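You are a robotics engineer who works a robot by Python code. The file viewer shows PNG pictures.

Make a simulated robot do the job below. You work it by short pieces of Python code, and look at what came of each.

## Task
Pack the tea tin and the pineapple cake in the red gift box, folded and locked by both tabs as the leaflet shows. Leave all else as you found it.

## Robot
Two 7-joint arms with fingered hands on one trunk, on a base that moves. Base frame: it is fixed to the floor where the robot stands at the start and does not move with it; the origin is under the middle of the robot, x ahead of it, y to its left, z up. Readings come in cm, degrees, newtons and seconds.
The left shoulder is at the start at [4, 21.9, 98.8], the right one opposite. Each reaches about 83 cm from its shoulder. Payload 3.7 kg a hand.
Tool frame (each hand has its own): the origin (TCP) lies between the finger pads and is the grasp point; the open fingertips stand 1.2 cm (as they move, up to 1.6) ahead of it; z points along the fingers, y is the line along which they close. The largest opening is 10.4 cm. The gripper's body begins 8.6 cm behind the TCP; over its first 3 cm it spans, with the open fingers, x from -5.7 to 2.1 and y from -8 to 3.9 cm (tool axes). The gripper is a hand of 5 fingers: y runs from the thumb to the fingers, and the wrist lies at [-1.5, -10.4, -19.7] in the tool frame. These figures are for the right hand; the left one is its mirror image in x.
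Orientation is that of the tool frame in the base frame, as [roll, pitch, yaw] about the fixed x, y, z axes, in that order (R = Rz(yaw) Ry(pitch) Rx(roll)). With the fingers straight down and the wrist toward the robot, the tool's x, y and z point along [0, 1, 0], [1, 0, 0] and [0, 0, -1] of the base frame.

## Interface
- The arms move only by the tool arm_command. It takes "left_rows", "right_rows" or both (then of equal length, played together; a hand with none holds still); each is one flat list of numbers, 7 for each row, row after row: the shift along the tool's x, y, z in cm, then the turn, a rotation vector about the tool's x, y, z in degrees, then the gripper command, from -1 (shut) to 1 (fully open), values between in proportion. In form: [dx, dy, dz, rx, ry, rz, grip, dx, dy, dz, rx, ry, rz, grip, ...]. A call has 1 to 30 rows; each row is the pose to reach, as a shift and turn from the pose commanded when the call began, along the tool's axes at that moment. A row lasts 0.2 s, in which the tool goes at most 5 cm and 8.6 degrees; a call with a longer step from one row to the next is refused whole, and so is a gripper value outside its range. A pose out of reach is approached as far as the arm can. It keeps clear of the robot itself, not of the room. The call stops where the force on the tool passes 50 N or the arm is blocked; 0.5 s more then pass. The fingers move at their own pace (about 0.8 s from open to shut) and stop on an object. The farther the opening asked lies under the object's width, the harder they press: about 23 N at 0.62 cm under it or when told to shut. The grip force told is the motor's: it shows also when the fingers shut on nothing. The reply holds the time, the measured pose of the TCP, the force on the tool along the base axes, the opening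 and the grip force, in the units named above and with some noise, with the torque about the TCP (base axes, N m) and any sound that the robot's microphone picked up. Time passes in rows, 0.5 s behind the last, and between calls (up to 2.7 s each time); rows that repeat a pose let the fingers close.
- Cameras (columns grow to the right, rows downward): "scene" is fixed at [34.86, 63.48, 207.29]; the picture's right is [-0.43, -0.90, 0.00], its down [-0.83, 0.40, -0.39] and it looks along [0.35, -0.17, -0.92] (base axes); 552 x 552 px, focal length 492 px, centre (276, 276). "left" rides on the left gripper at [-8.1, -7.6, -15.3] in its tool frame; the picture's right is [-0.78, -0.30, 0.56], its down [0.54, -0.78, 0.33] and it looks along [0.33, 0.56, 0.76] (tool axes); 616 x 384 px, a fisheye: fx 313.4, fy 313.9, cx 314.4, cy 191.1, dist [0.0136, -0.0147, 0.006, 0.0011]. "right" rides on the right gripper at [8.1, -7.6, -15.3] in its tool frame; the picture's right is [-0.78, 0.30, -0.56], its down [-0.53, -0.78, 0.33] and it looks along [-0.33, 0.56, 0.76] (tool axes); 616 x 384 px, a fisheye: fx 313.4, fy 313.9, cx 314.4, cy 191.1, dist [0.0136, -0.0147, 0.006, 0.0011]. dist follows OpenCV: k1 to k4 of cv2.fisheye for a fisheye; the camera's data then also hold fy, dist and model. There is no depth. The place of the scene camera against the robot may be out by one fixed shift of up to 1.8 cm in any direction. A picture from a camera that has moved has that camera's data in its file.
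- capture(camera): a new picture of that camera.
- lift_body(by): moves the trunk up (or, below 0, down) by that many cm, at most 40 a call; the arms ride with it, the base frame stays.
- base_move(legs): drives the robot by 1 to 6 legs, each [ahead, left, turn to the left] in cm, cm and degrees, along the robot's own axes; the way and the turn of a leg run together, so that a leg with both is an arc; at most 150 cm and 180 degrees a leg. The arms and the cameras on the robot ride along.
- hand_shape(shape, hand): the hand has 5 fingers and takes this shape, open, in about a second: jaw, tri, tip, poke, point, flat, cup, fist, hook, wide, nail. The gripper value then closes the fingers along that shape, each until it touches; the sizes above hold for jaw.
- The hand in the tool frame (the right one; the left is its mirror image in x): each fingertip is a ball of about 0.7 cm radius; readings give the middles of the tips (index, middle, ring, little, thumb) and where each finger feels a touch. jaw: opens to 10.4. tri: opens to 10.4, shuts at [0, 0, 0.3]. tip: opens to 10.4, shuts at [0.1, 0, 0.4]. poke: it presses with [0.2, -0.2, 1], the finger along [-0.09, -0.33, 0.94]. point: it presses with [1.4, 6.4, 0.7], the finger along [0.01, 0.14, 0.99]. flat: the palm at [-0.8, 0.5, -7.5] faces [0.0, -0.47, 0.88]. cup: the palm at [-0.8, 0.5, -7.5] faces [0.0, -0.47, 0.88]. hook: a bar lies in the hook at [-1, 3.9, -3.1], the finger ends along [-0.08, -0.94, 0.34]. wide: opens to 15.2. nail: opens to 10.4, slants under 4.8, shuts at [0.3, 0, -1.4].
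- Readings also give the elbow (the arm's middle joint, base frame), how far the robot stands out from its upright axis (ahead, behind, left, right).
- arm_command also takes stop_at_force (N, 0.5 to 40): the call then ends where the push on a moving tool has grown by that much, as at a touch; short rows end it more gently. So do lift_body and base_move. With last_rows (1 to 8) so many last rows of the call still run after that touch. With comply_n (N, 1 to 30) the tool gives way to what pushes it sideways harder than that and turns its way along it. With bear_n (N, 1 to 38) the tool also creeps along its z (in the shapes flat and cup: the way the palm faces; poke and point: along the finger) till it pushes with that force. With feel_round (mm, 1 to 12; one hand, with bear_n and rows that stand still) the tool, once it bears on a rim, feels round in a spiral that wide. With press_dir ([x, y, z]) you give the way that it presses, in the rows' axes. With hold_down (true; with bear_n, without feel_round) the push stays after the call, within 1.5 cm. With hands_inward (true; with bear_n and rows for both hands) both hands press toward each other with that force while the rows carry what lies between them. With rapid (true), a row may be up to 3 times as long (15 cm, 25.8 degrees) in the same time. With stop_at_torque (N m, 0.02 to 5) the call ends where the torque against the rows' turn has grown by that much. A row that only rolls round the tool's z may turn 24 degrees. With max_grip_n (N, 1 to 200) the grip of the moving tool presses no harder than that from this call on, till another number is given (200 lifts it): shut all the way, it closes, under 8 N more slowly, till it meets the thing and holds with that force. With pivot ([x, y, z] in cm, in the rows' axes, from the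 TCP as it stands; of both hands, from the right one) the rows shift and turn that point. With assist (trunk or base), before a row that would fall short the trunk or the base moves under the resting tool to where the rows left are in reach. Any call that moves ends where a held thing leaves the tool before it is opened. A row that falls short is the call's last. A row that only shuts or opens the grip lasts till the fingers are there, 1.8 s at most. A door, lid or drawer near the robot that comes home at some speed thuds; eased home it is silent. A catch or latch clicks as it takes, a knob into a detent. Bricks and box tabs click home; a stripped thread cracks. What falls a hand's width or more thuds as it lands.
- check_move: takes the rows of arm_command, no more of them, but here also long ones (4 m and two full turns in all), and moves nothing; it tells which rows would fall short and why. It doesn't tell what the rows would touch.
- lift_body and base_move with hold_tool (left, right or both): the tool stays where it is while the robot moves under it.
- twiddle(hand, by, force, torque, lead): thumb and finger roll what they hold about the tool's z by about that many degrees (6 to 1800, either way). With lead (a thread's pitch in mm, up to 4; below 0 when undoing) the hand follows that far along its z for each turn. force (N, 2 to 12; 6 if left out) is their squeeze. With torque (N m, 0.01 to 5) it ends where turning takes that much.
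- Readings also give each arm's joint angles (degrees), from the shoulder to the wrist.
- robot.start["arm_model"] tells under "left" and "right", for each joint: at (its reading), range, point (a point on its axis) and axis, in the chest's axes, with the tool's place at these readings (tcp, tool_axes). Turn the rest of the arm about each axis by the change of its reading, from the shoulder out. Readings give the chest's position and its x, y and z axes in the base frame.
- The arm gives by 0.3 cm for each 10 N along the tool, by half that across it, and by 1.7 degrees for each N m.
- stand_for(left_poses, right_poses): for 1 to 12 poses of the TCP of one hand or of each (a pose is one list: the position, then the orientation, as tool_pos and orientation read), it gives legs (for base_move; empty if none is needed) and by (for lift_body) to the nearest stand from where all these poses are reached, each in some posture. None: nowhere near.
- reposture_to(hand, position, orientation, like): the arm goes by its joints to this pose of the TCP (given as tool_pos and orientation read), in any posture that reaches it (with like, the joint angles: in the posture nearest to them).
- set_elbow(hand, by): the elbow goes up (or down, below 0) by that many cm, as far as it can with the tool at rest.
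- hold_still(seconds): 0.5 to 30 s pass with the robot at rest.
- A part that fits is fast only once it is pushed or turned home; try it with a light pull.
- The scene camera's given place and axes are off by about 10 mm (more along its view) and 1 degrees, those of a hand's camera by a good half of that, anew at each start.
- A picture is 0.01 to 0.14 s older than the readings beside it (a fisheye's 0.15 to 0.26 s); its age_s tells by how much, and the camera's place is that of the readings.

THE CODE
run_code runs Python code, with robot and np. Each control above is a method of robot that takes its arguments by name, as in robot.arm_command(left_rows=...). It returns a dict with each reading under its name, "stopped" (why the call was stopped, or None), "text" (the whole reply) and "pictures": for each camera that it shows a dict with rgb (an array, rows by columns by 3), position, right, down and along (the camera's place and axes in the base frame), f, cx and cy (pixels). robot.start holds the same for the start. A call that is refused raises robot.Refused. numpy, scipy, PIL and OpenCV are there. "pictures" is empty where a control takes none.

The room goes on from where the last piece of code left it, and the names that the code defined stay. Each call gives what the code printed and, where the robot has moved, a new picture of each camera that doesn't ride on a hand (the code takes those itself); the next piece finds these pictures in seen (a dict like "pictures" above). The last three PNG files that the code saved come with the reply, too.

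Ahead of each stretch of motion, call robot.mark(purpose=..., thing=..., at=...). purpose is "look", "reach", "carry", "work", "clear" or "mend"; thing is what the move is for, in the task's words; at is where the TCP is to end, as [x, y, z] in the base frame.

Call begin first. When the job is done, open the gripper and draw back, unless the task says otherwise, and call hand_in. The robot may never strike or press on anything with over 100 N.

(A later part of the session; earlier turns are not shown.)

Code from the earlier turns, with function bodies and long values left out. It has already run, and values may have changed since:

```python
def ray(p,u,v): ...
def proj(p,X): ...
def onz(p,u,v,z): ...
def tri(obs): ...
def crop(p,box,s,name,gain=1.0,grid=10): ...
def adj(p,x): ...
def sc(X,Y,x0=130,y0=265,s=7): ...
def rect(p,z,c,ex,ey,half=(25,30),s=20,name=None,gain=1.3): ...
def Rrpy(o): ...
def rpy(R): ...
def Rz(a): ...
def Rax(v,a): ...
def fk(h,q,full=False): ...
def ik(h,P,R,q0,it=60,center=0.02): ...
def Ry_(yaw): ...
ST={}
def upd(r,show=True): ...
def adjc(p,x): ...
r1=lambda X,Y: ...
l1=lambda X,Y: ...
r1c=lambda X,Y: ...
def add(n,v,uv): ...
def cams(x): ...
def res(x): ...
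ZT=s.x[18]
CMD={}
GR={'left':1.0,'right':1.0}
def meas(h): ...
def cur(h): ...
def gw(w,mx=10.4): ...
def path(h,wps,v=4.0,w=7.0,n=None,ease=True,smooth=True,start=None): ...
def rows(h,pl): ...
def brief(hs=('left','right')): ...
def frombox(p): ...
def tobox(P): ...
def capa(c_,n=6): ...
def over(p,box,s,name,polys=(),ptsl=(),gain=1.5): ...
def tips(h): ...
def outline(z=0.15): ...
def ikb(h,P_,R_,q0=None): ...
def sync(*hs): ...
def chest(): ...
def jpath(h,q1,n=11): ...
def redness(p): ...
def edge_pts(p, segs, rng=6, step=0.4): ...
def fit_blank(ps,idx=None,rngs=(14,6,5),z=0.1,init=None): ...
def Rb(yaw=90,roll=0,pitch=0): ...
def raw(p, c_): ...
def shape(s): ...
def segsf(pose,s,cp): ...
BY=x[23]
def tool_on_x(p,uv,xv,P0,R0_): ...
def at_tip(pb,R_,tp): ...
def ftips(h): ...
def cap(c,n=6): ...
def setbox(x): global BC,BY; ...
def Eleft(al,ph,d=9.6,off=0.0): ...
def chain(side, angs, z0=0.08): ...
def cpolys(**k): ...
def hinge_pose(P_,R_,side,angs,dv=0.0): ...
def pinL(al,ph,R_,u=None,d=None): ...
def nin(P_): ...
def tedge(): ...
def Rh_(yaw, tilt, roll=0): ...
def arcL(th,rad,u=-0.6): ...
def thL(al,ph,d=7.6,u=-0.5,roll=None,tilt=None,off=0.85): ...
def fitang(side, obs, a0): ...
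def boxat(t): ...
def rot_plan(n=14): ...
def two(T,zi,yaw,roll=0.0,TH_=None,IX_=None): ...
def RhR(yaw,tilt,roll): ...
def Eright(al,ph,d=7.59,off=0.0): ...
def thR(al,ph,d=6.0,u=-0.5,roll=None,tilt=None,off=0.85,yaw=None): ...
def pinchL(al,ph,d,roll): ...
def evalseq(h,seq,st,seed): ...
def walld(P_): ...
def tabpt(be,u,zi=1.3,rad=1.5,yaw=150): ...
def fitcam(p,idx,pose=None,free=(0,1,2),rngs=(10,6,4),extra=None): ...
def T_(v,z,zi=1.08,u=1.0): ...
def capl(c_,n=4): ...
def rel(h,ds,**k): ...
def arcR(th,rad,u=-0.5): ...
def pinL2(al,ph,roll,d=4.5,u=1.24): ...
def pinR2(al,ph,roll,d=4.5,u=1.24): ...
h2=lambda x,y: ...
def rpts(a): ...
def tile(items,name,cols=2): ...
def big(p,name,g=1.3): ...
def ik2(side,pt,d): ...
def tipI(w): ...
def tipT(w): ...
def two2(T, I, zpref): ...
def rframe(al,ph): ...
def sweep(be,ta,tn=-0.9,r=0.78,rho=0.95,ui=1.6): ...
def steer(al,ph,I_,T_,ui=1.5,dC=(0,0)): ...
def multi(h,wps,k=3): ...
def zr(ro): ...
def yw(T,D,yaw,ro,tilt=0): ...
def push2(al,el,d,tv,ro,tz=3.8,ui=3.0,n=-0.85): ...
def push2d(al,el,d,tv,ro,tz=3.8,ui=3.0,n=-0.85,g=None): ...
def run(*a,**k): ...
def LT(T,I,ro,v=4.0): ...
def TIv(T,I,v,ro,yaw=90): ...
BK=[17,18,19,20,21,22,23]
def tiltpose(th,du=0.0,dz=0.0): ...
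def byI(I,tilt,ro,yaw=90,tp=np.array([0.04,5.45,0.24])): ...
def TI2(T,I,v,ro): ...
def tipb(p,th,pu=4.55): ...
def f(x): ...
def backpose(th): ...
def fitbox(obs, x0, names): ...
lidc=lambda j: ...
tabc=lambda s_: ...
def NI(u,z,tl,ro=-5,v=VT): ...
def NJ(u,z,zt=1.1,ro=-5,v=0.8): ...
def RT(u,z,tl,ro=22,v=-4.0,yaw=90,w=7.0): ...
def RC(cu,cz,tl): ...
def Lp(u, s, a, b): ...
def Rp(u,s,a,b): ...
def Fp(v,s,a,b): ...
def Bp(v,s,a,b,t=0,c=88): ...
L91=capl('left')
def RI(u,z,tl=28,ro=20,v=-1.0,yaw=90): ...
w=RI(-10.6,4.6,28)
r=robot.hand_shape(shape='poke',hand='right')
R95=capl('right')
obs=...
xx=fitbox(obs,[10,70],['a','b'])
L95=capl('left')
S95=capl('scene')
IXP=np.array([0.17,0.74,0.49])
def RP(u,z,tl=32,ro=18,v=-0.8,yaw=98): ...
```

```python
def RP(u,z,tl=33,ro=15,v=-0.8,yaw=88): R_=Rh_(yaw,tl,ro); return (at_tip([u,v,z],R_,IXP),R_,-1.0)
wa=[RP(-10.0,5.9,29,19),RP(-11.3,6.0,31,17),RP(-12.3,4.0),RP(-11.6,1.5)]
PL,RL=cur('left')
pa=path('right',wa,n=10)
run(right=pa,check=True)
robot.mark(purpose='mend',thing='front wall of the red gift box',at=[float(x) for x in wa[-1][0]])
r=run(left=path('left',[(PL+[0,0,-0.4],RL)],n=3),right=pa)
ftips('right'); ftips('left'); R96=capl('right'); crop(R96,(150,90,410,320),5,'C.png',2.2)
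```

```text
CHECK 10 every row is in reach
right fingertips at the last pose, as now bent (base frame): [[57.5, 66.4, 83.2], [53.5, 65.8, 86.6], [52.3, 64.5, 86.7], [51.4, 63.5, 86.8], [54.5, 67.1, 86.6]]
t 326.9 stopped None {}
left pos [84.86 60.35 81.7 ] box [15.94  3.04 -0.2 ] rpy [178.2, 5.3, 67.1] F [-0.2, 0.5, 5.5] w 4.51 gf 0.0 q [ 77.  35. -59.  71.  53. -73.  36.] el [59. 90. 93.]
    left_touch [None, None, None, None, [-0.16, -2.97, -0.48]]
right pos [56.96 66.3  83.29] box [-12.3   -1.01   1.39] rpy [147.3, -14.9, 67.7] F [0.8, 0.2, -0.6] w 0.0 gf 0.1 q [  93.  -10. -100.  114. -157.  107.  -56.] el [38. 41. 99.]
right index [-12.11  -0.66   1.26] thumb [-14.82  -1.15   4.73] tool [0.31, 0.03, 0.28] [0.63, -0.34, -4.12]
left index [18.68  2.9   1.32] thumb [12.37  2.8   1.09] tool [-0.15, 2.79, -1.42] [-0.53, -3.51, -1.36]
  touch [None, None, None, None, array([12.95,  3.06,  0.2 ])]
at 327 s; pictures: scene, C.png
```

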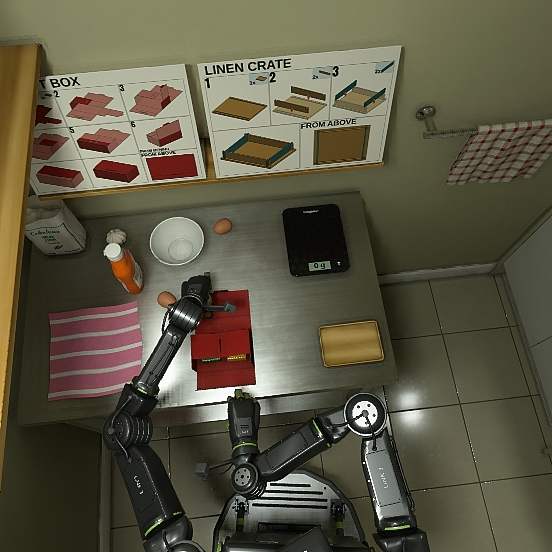

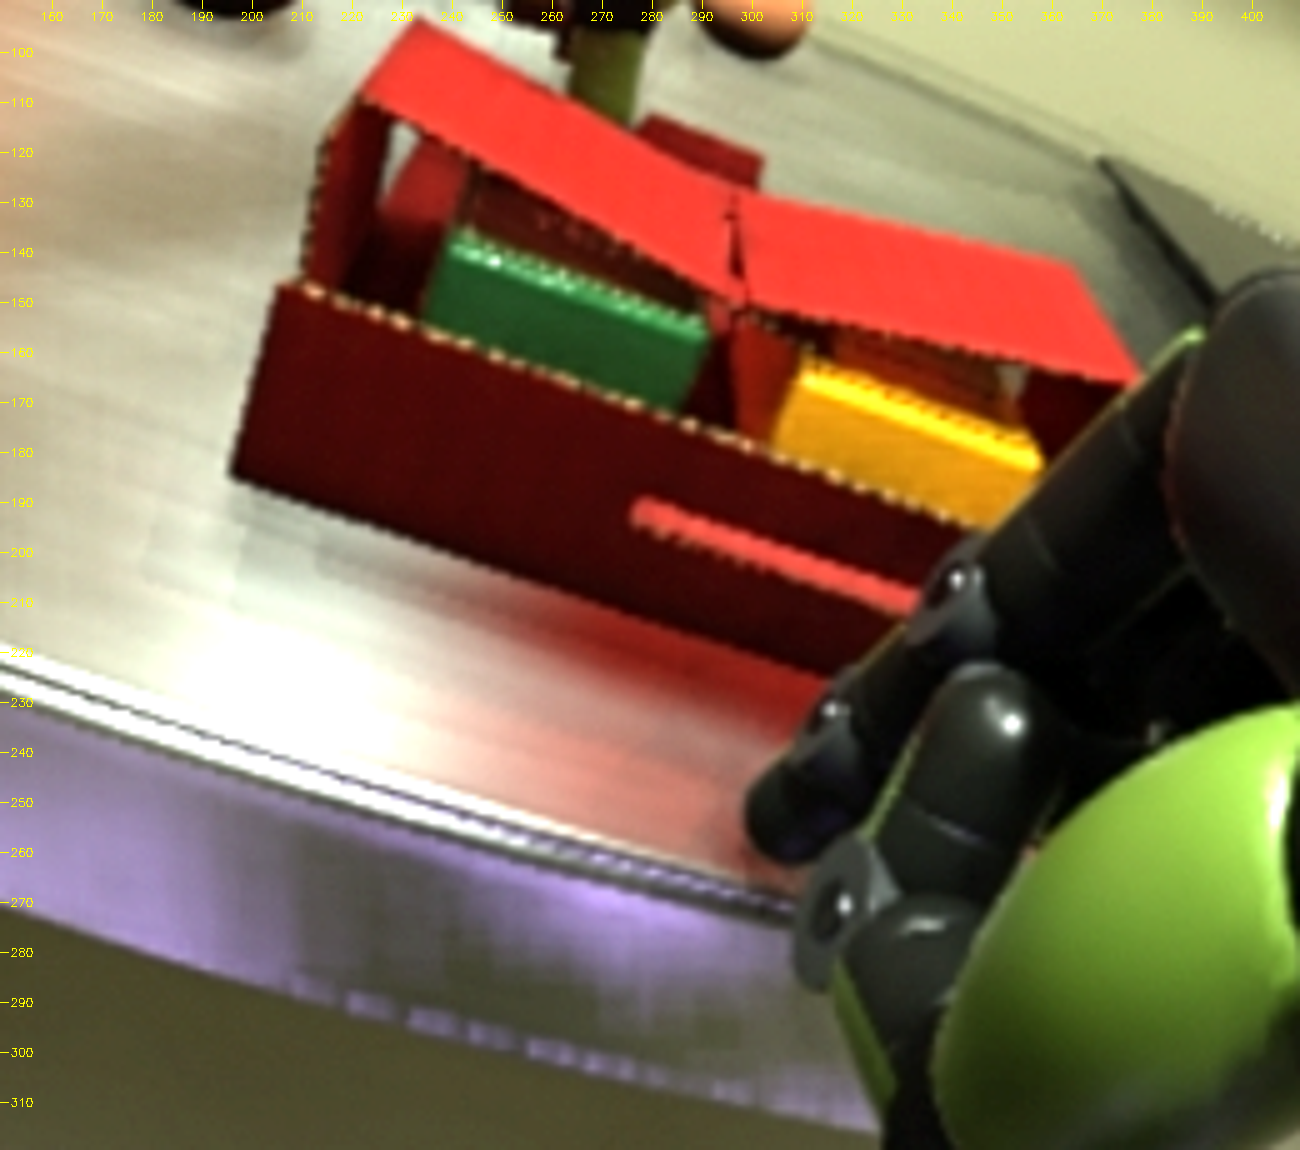

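```python
obs=[(R96,lambda d:Lp(-1.97,0,82,105.6),(221.5,108.5)),(R96,lambda d:Lp(4.45,0,82,105.6),(232.5,93)),(R96,lambda d:Lp(-4.45,0,82,105.6),(214,117)),(R96,lambda d:Rp(4.45,0,98,91),(363.5,142)),(R96,lambda d:[17.18,1.79,1.4],(280,112)),(R96,lambda d:[17.18,-1.79,1.4],(302,121)),
(R96,lambda d:Fp(7.56,0,d['a'],d['b']),(195.5,184.5)),(R96,lambda d:Fp(7.56,3.18,d['a'],d['b']),(205.5,146.5)),(R96,lambda d:Fp(2.45,1.42,d['a'],d['b']),(275,195.5)),(R96,lambda d:Fp(2.45,2.04,d['a'],d['b']),(277.5,187.5))]
xx=fitbox(obs,[10,70],['a','b']); print(Fp(0,0,*xx[3:]),Fp(0,3.18,*xx[3:]))
P_,R_=meas('right')
def ontool(p,uv,x):
    o,d=ray(p,*uv); o=R_.T@(o-P_); d=R_.T@d; return o+d*(x-o[0])/d[0]
for nm,uv,x in [('tip',(307,253),0.3),('DIP',(313,235),1.1),('PIP',(338,209),1.2),('back tip',(300,246),0.8),('back DIP',(317,224),1.0),('back PIP',(342,197),1.1),('back MCP',(386,156),1.2)]:
    t=ontool(R96,uv,x); print(nm,t,tobox(P_+R_@t))
```

```text
box [ 69.07  62.99 -19.78] {'a': np.float64(15.8), 'b': np.float64(63.0)} res [-1.   0.1 -0.1 -0.1  0.4 -0.2  0.2  1.   0.1 -1.   0.8 -1.1 -0.   0.4  0.   0.2 -0.4 -0.9  0.5  0.3]
[-9.36  0.    1.44] [-9.98  0.    4.56]
tip [0.3  0.07 0.84] [-11.77  -0.56   0.82]
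DIP [ 1.1   0.58 -0.69] [-12.15  -0.18   2.54]
PIP [ 1.2   1.72 -2.77] [-12.34  -0.68   4.85]
back tip [0.8  0.38 1.14] [-11.33  -0.08   0.87]
back DIP [ 1.    1.49 -0.5 ] [-11.29  -0.4    2.84]
back PIP [ 1.1   2.71 -2.61] [-11.43  -0.92   5.21]
back MCP [ 1.2   4.07 -6.02] [-12.15  -1.72   8.72]
at 327 s; pictures: none, as the robot has not moved
```

```python
L96=capl('left')
tile([(L96,(280,150,400,240),8,2.5),(L91,(280,150,400,240),8,2.5)],'T.png')
```

```text
at 327 s; pictures: t.png, T.png
```

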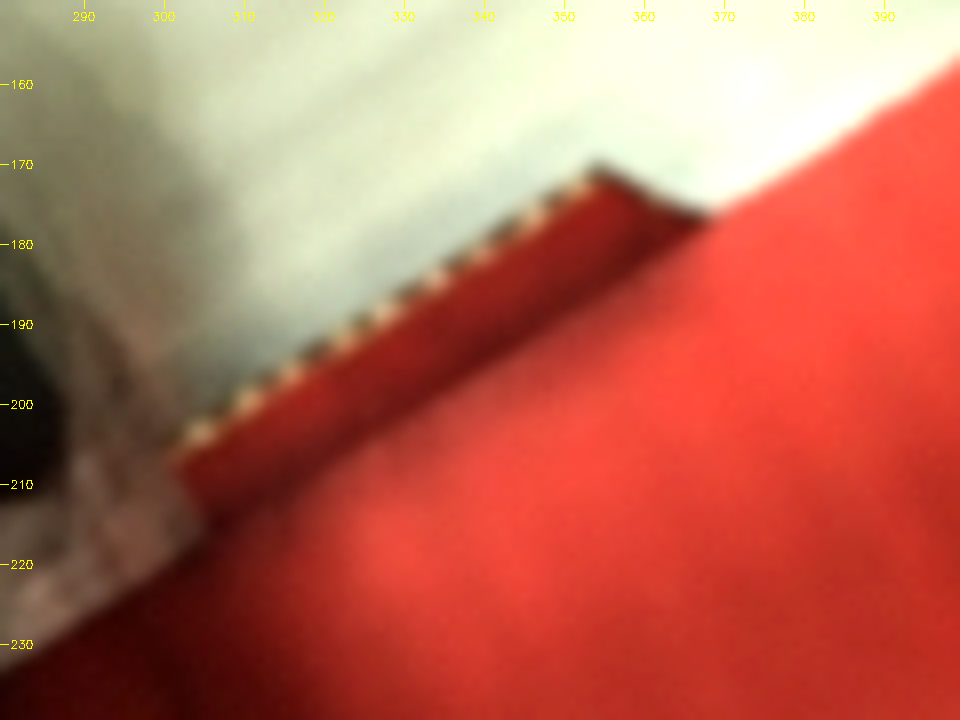

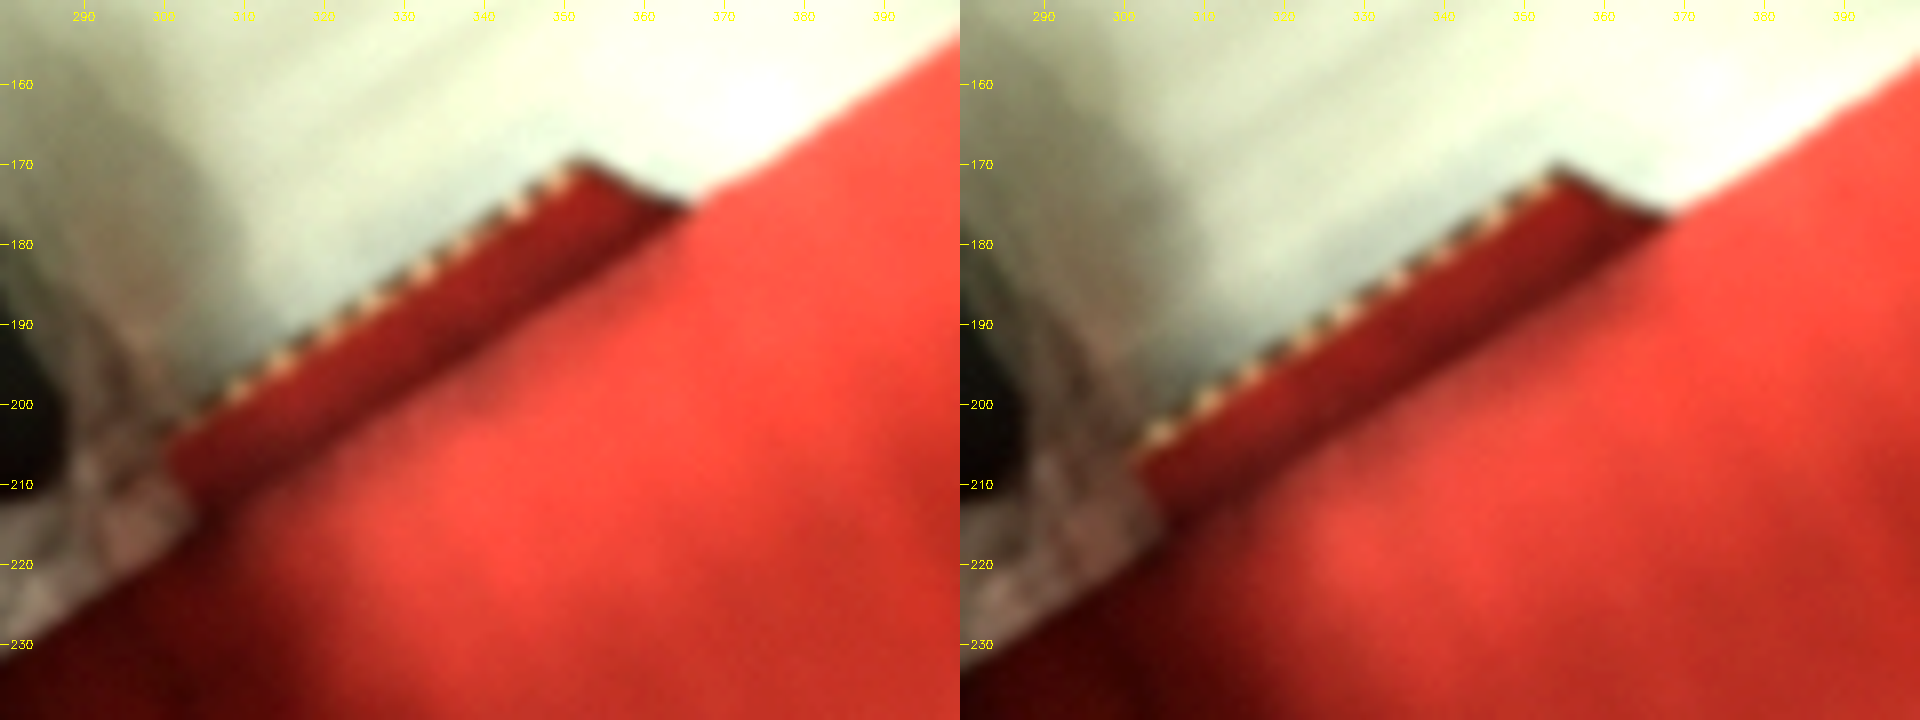

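```python
setbox([69.0,63.0,-19.9])
IXP=np.array([0.3,0.05,0.3])
wp=[RP(-11.2,3.4,v=-3.7),RP(-10.4,3.8,v=-3.9),RP(-8.9,5.2,v=-3.9),RP(-7.2,5.8,v=-3.9),RP(-6.15,5.65,v=-3.9)]
robot.mark(purpose='mend',thing='front lip of the red gift box',at=[float(x) for x in wp[-1][0]])
r=run(right=path('right',wp,n=14))
ftips('right'); print(Rz(-BY)@np.array(ST['right_ft_force'])); R97=capl('right')
over(R97,(110,100,400,340),5,'R2.png',cpolys(F=[58,95],L=[82,105.6]),tips('right'),1.8)
```

```text
t 330.2 stopped None {}
right pos [61.47 61.07 87.64] box [-6.42 -4.38  5.74] rpy [147.3, -14.9, 67.7] F [0.2, -0.5, -0.8] w 0.0 gf 0.0 q [ 104.   -1. -100.  112. -150.   93.  -58.] el [ 36.  37. 105.]
    right_touch [[-0.36, 0.25, 0.92], None, None, None, None]
right index [-6.33 -4.11  5.45] thumb [-8.94 -4.51  9.08] tool [0.19, -0.12, 0.34] [0.63, -0.34, -4.12]
  touch [array([-5.72, -4.59,  5.03]), None, None, None, None]
[ 0.36 -0.4  -0.8 ]
at 330 s; pictures: scene, R2.png
```

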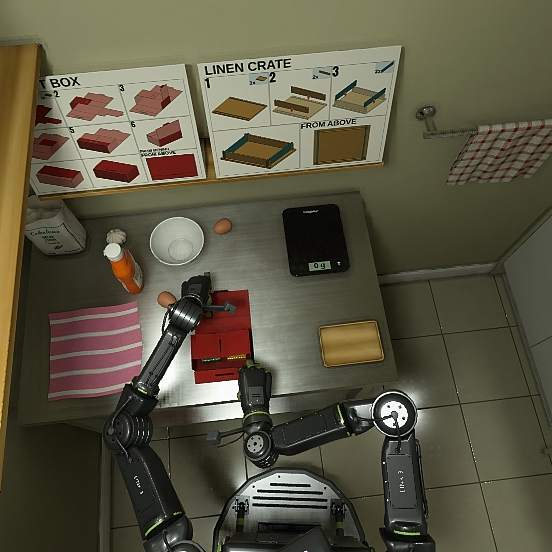

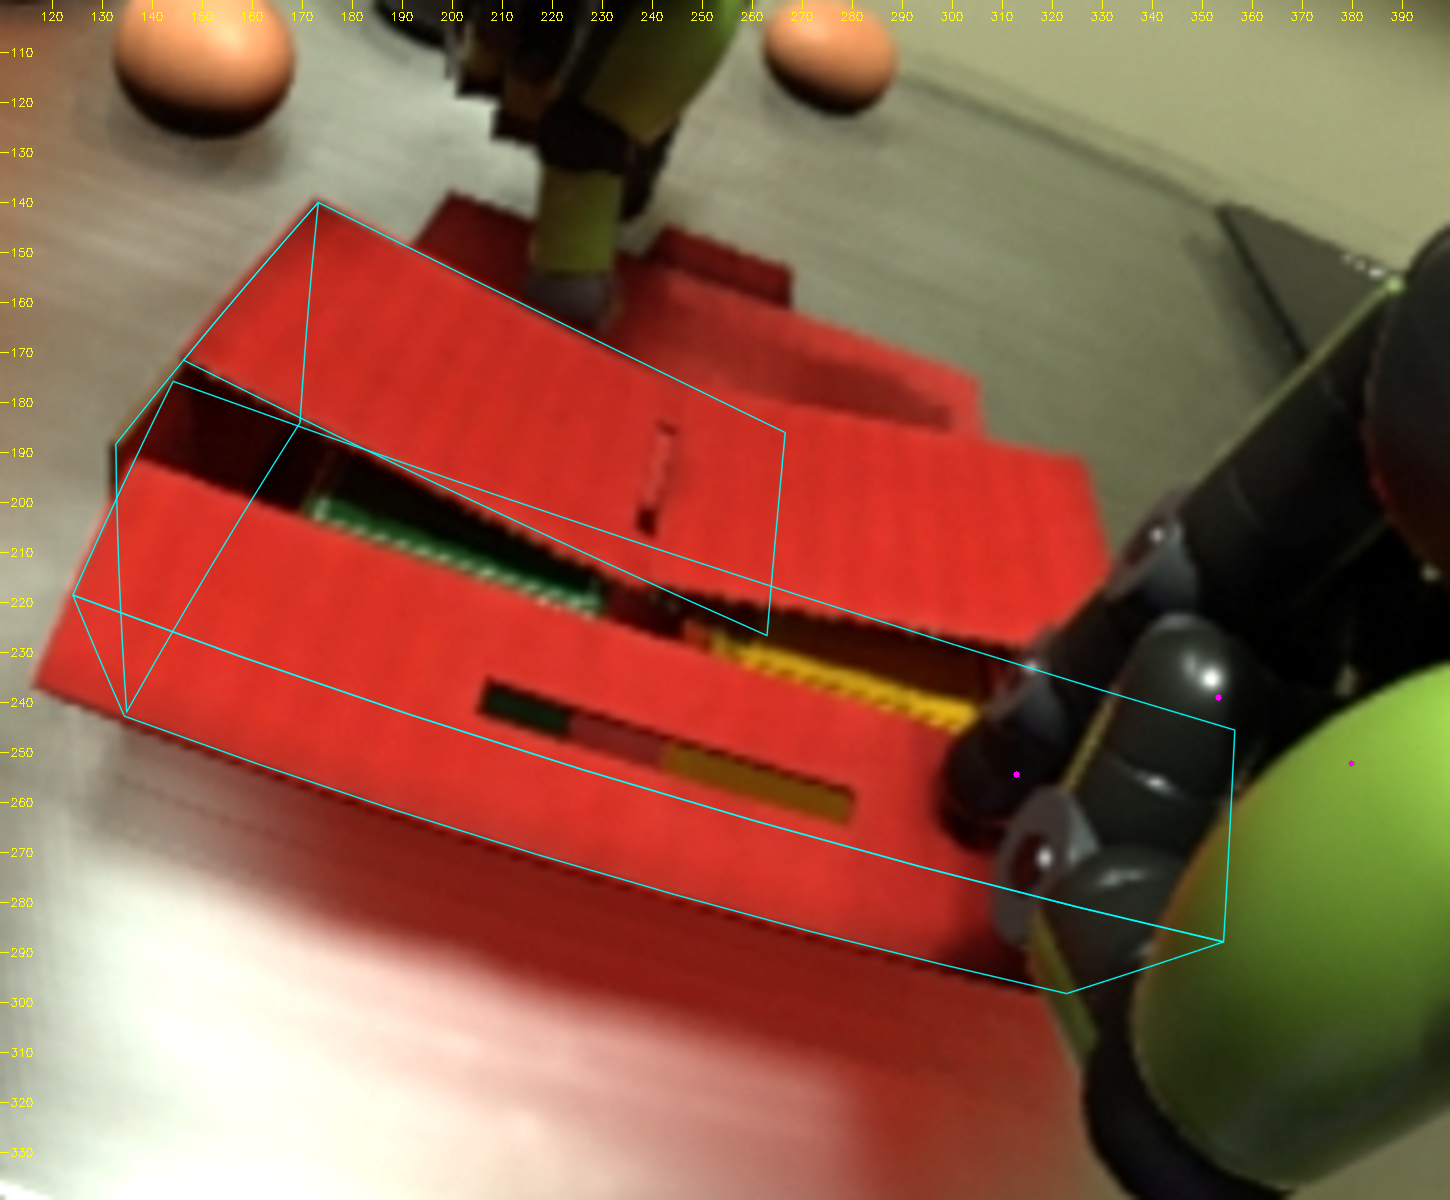

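```python
obs=[(R97,lambda d:Lp(-1.97,0,82,105.6),(146,171.5)),(R97,lambda d:Lp(4.45,0,82,105.6),(173,139.5)),(R97,lambda d:Lp(-4.45,0,82,105.6),(132,189)),(R97,lambda d:Rp(4.45,0,98,91),(326.5,191.5)),(R97,lambda d:[17.18,7.56,0.2],(200,137.5)),(R97,lambda d:[17.18,-7.56,0.2],(305,175.5)),
(R97,lambda d:Fp(7.56,0,d['a'],d['b']),(116.5,236.5)),(R97,lambda d:Fp(7.56,3.18,d['a'],d['b']),(135.5,190.5)),(R97,lambda d:Fp(2.45,1.42,d['a'],d['b']),(204.5,242.5)),(R97,lambda d:Fp(-2.45,2.04,d['a'],d['b']),(280.5,257))]
xx=fitbox(obs,[45,100],['a','b']); print(Fp(0,0,*xx[3:]),Fp(0,3.18,*xx[3:]))
```

```text
box [ 69.02  63.06 -19.95] {'a': np.float64(44.8), 'b': np.float64(106.7)} res [-0.7 -0.4 -0.5  0.2 -0.3 -1.1  0.1  0.5 -0.  -0.3  0.4 -0.5 -0.2 -0.2  0.7  0.4 -0.8  0.3  1.5 -0.2]
[-8.1  0.   3.6] [-5.31  0.    5.12]
at 330 s; pictures: none, as the robot has not moved
```

```python
wp=[RP(-8.2,5.4,v=-3.9),RP(-9.7,4.3,v=-3.8),RP(-10.4,2.9,v=-3.2),RP(-10.2,1.8,v=-2.4),RP(-9.55,2.2,v=-1.8),RP(-8.8,3.15,v=-1.4),RP(-7.05,3.9,v=-1.1),RP(-5.5,3.9,v=-1.0)]
pa=path('right',wp,n=20)
robot.mark(purpose='work',thing='front wall of the red gift box',at=[float(x) for x in wp[-1][0]])
r=run(right=pa)
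ftips('right'); print(Rz(-BY)@np.array(ST['right_ft_force'])); R98=capl('right'); brief(['left'])
over(R98,(130,70,420,310),5,'R2.png',cpolys(F=[90,84],L=[82,105.6]),tips('right'),1.8)
```

```text
t 334.8 stopped None {}
right pos [63.29 63.59 85.81] box [-5.57 -1.39  3.91] rpy [147.3, -14.9, 67.7] F [-0.9, 1.7, 0.1] w 0.0 gf 0.2 q [  97.   -5.  -98.  105. -155.   94.  -62.] el [ 37.  39. 101.]
    right_touch [[0.52, 1.04, 0.54], None, None, None, None]
right index [-5.17 -1.18  3.82] thumb [-8.09 -1.52  7.25] tool [0.2, 0.25, 0.33] [0.63, -0.34, -4.12]
  touch [array([-4.38, -0.96,  4.15]), None, None, None, None]
[-1.42  1.29  0.1 ]
left pos [84.86 60.36 81.71] box [15.81  2.92 -0.19] rpy [178.2, 5.2, 67.1] F [1.3, 0.5, 4.5] w 4.52 gf 0.1 q [ 77.  35. -59.  70.  54. -74.  36.] el [59. 90. 93.]
    left_touch [None, None, None, None, [-0.27, -2.99, -0.51]]
at 335 s; pictures: scene, R2.png
```

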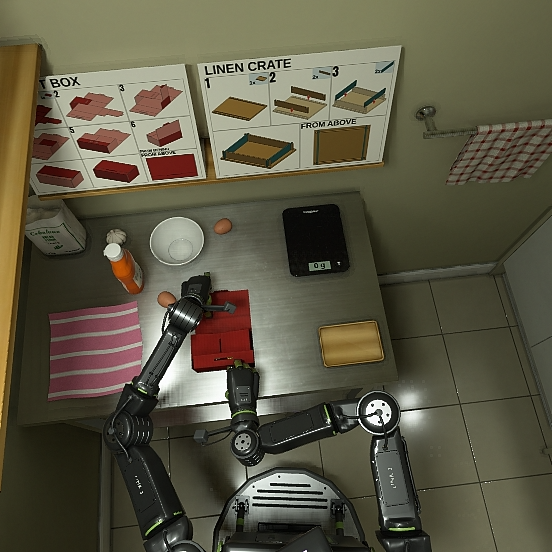

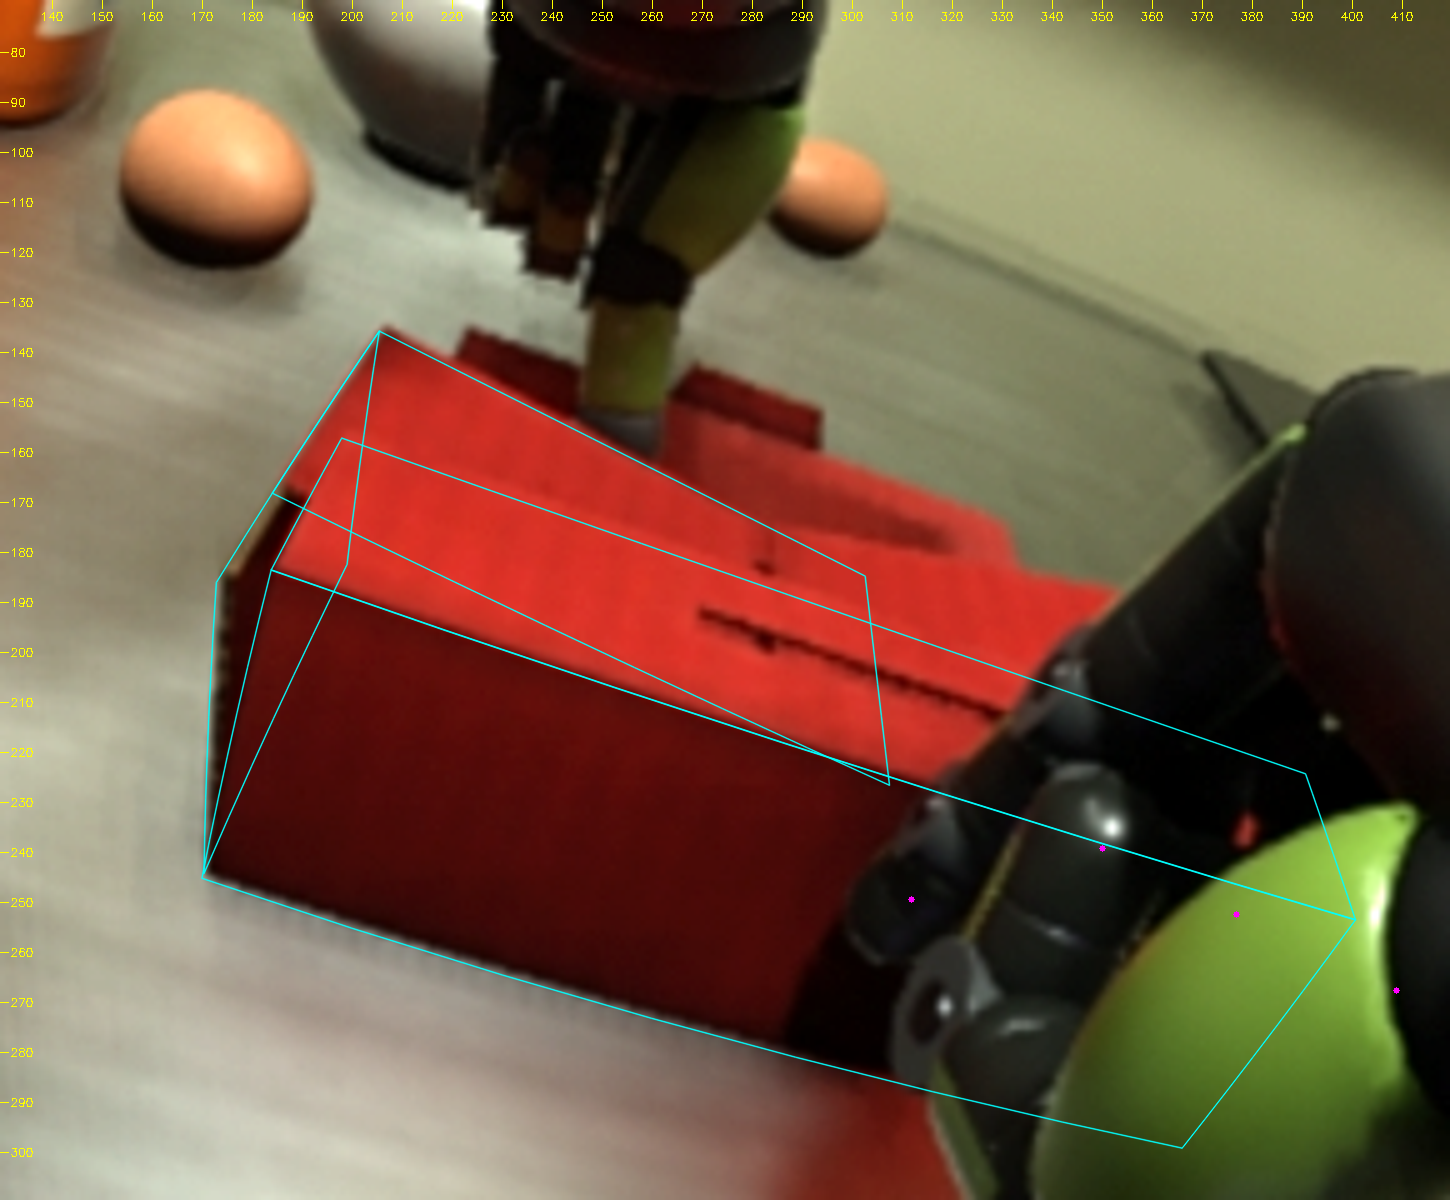

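```python
L98=capl('left'); x=fit_blank([L98],BK,z=0.2,rngs=(10,5,5)); setbox(x)
def NT(u,z,tl,ro=-5,v=0.2,yaw=90): R_=Rh_(yaw,tl,ro); return (at_tip([u,v,z],R_,np.array([-0.2,0,-1.4])),R_)   # middle between the two balls
print(tobox(cur('left')[0]+cur('left')[1]@np.array([-0.2,0,-1.4])))
wp=[NT(16.1,2.3,2,v=2.7),NT(17.1,2.7,3,v=1.2),NT(17.15,2.3,4,v=0.1)]
robot.mark(purpose='reach',thing='lid tab of the red gift box',at=[float(x) for x in wp[-1][0]])
r=run(left=path('left',wp,n=6))
ftips('left'); brief(['right'])
L99=capl('left'); R99=capl('right')
big(L99,'L.png',1.6); crop(R99,(200,100,350,200),9,'C.png',2.0)
```

```text
fit [ 68.76  62.92 -20.08] n [54] med 0.12
[16.03  3.06  0.94]
t 336.3 stopped None {}
left pos [85.07 57.09 82.6 ] box [17.32  0.13  0.7 ] rpy [176.2, 4.9, 69.8] F [0.1, 0.0, -0.6] w 4.2 gf 0.1 q [ 79.  30. -60.  68.  48. -74.  42.] el [60. 87. 93.]
left index [20.01  0.11  2.31] thumb [14.31  0.04  2.05] tool [-0.15, 2.79, -1.42] [-0.21, -2.92, -1.53]
right pos [63.31 63.57 85.79] box [-5.34 -1.26  3.89] rpy [147.3, -14.9, 67.7] F [-0.5, 0.2, 0.0] w 0.0 gf 0.0 q [  97.   -5.  -98.  105. -155.   95.  -62.] el [ 37.  39. 101.]
at 337 s; pictures: scene, L.png, C.png
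```

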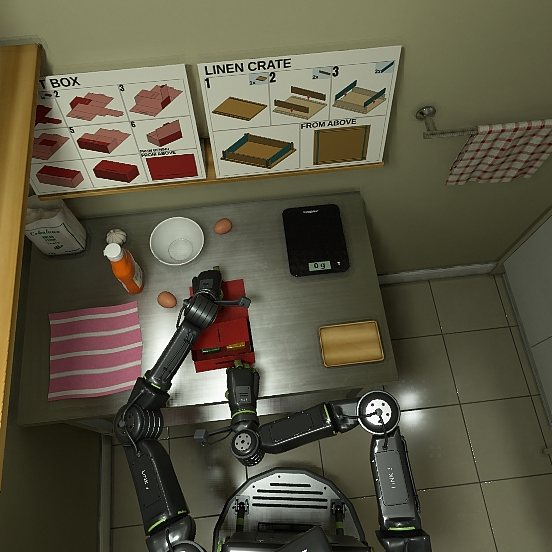

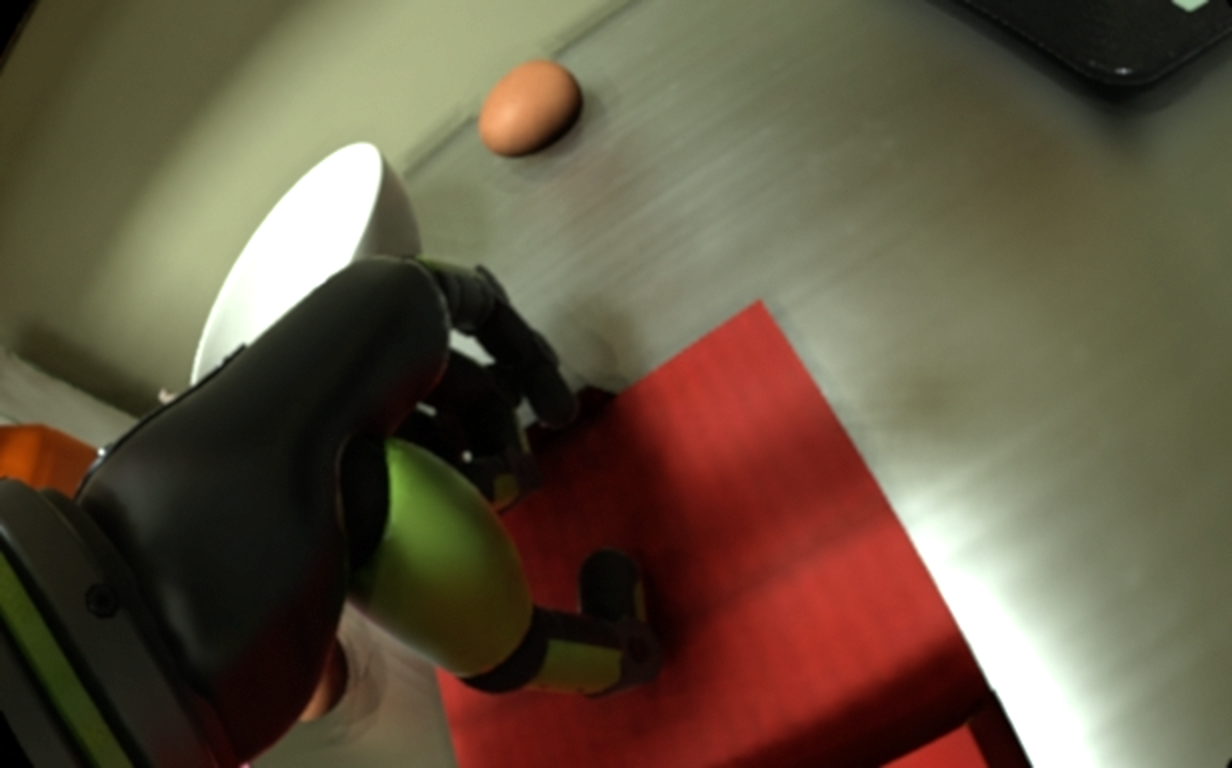

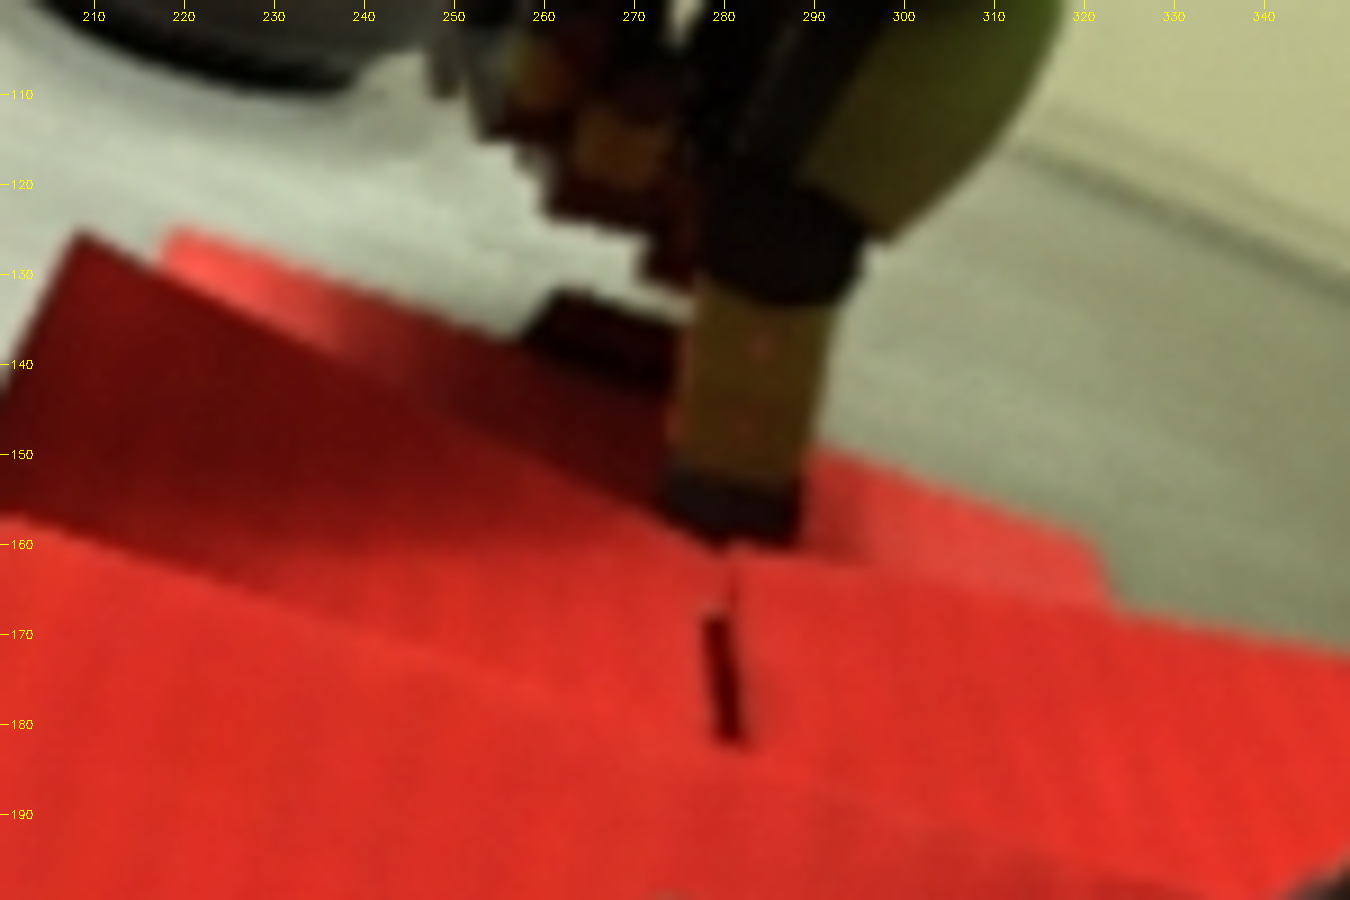

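```python
big(R99,'R.png',1.6)
S99=capl('scene'); crop(S99,(160,250,290,400),7,'S.png',1.5)
x=fit_blank([L99],BK,z=0.3,rngs=(20,10,5,5),init=[71.5,62.4,-17])
over(L99,(200,100,560,384),4,'L.png',[[np.array([x[0],x[1],ZT])+Rz(x[2])@p for p in poly] for poly in chain('B',[0,0,88],0.3)],tips('left'),2.0)
```

```text
fit [ 71.67  62.06 -17.01] n [50] med 0.1
at 337 s; pictures: R.png, S.png, L.png
```

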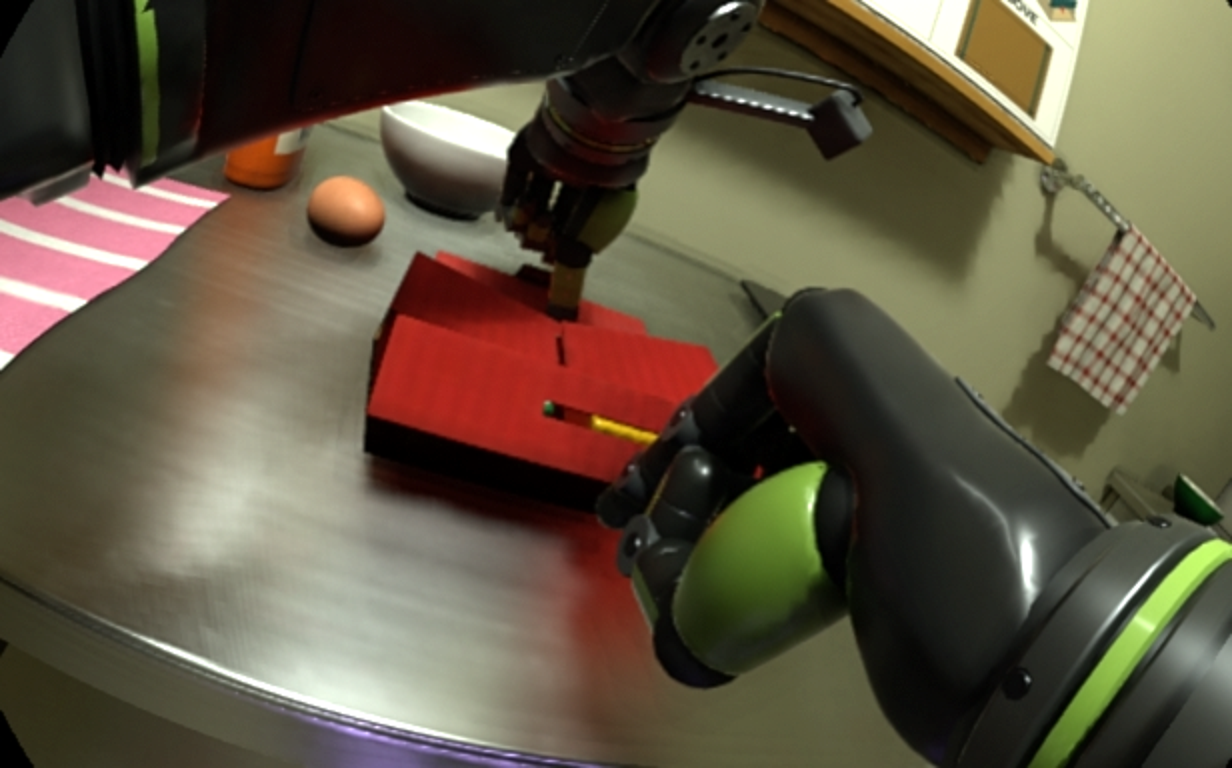

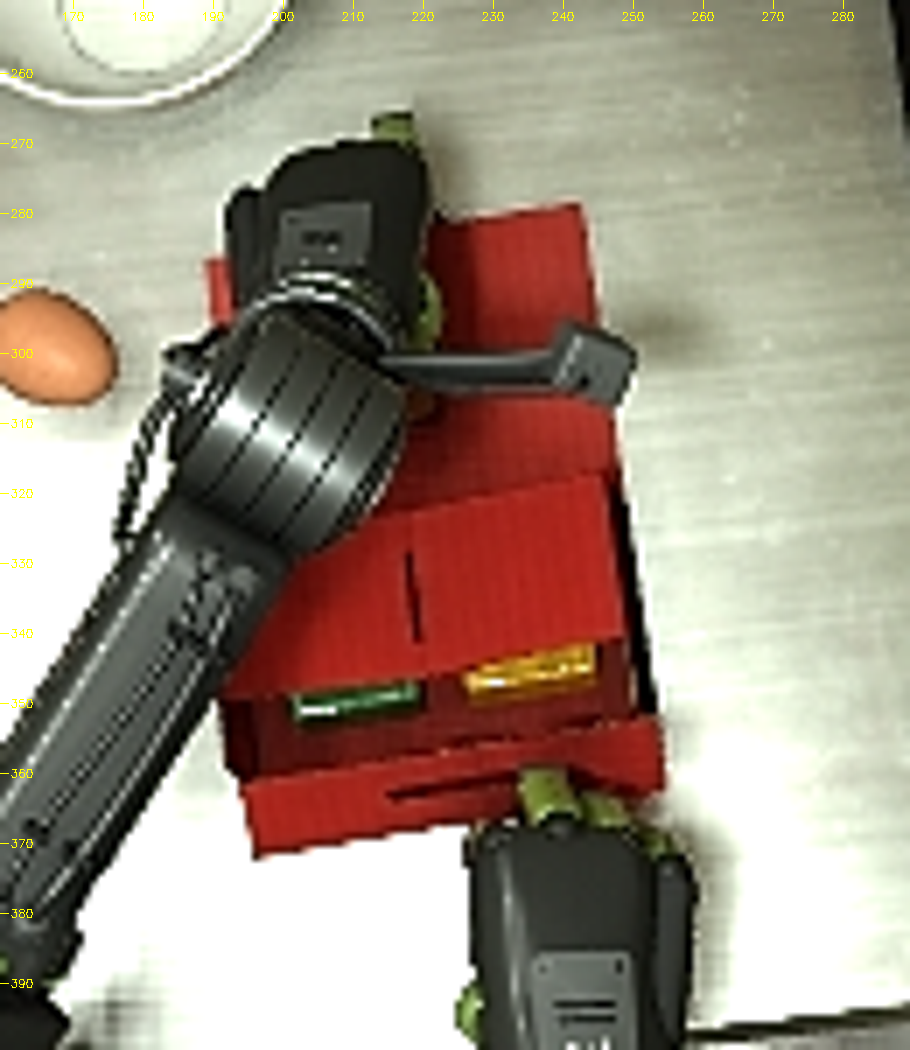

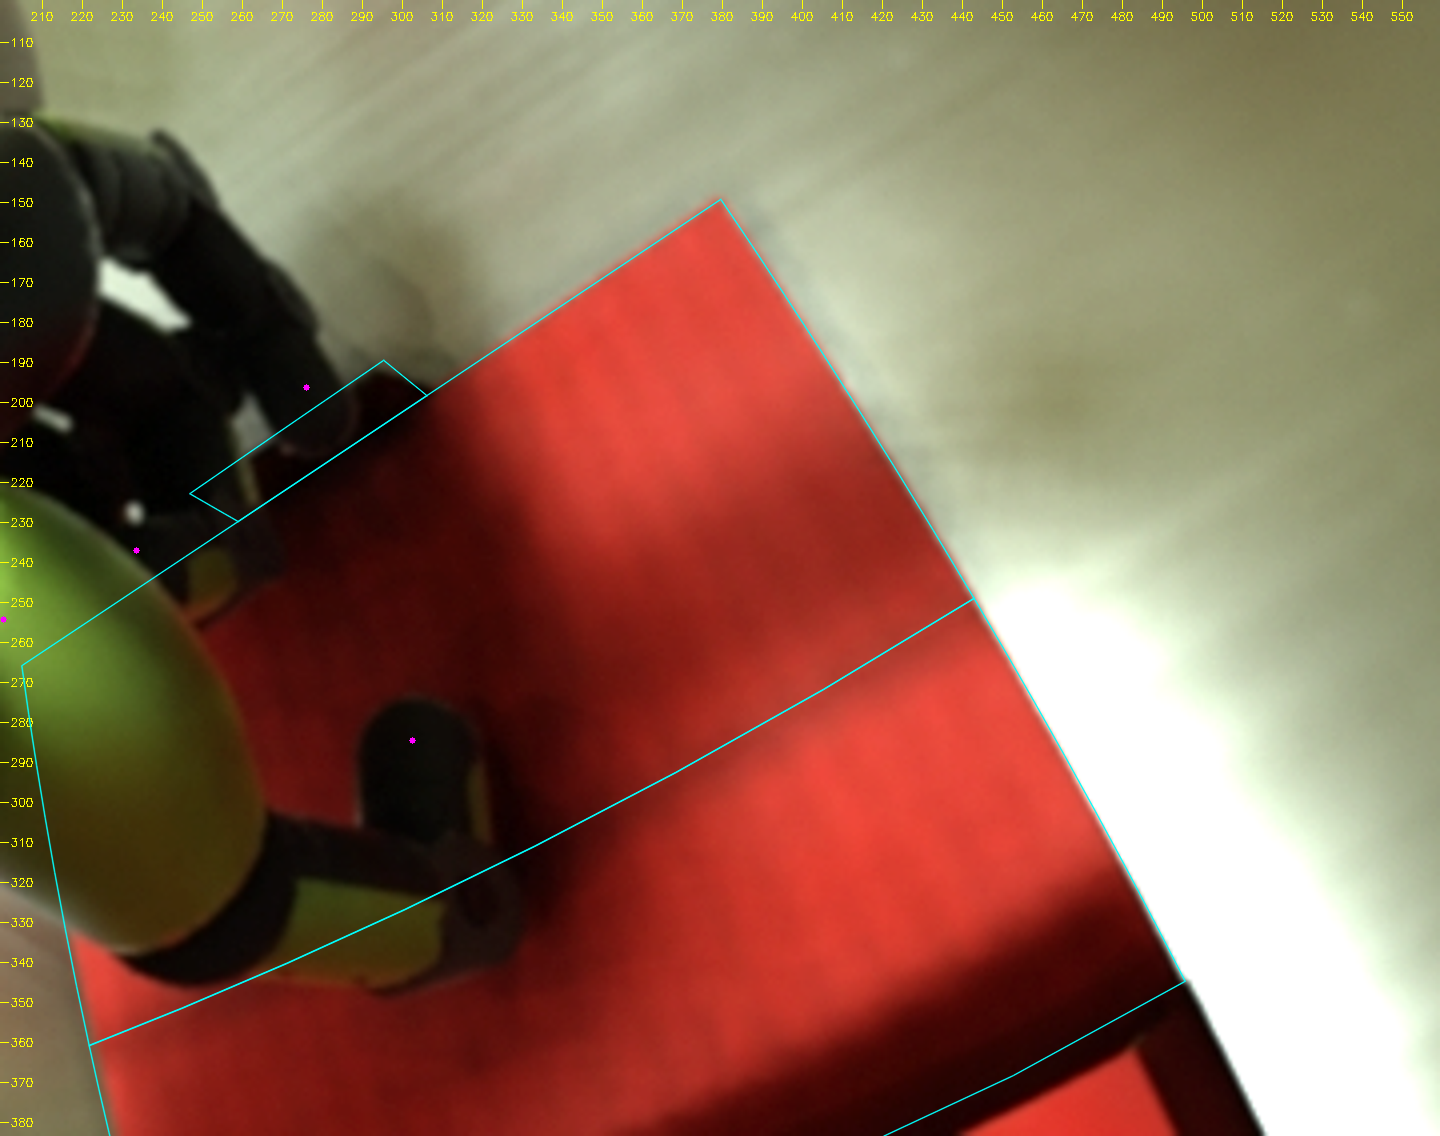

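```python
setbox(x)
X,e=tri([(L99,380.5,149.5),(R99,321,159.5)]); print(tobox(X),e)
X,e=tri([(L98,*proj(L98,np.array([68.76,62.92,ZT])+Rz(-20.08)@np.array([17.18,-7.56,0.2]))[0]),(R98,330.5,174)]); print('flat before',X[2]-ZT,e)
ftips('left'); ftips('right')
obs=[(R99,lambda d:Lp(4.45,0,82,105.6),(208.5,125)),(R99,lambda d:[-4.55,7.56,0.1],h2(365,452)),(R99,lambda d:Rp(4.45,0,98,91),h2(708,346)),(R99,lambda d:[17.18,7.56,d['z']],(219.5,124.5)),(R99,lambda d:[17.18,-7.56,d['z']],(321,159.5)),
(R99,lambda d:Fp(7.56,0,d['a'],d['b']),h2(367,415)),(R99,lambda d:Fp(7.56,3.18,d['a'],d['b']),h2(397,316)),(R99,lambda d:Fp(2.45,1.42,d['a'],d['b']),h2(542,417))]
xx=fitbox(obs,[0.2,50,85],['z','a','b'])
```

```text
[17.13 -7.43  0.45] [0.19, 0.19]
flat before 0.32665684200944156 [0.14, 0.14]
left index [16.95 -0.99  2.31] thumb [11.25 -0.76  2.05] tool [-0.15, 2.79, -1.42] [-0.21, -2.92, -1.53]
right index [-8.4  -0.82  3.7 ] thumb [-10.96  -1.     7.23] tool [0.13, -0.11, 0.21] [0.63, -0.34, -4.12]
box [ 71.76  62.05 -16.32] {'z': np.float64(0.4), 'a': np.float64(50.9), 'b': np.float64(83.7)} res [-0.5  0.6 -0.1 -0.9 -0.4  1.2 -0.4 -0.2  0.1  0.1  0.3 -0.   0.9 -0.2 -0.6  0.4]
at 337 s; pictures: none, as the robot has not moved
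```

```python
setbox([71.7,62.05,-16.8])
print(tobox(cur('left')[0]+cur('left')[1]@np.array([-0.2,0,-1.4])))
wp=[NT(15.3,2.55,4,v=-0.6),NT(16.9,2.35,2,v=0),NT(17.0,0.95,0,v=0)]
robot.mark(purpose='reach',thing='lid tab of the red gift box',at=[float(x) for x in wp[-1][0]])
r=run(left=path('left',wp,n=7))
ftips('left')
L100=capl('left'); x=fit_blank([L100],BK,z=0.25,rngs=(10,5,5)); big(L100,'L.png',1.8)
```

```text
[14.06 -0.9   2.3 ]
t 338.4 stopped None {}
left pos [87.85 57.21 81.39] box [16.86  0.03 -0.51] rpy [-180.0, 5.2, 73.3] F [1.4, 0.1, 1.2] w 4.2 gf 0.1 q [ 81.  25. -60.  54.  50. -72.  36.] el [59. 84. 94.]
    left_touch [None, None, None, None, [0.23, -2.29, -0.69]]
left index [19.65  0.02  0.92] thumb [14.07 -0.01  1.09] tool [-0.15, 2.79, -1.42] [-0.18, -2.79, -1.59]
  touch [None, None, None, None, array([14.57,  0.32,  0.16])]
fit [ 71.89  62.04 -16.04] n [48] med 0.08
at 339 s; pictures: scene, L.png
```

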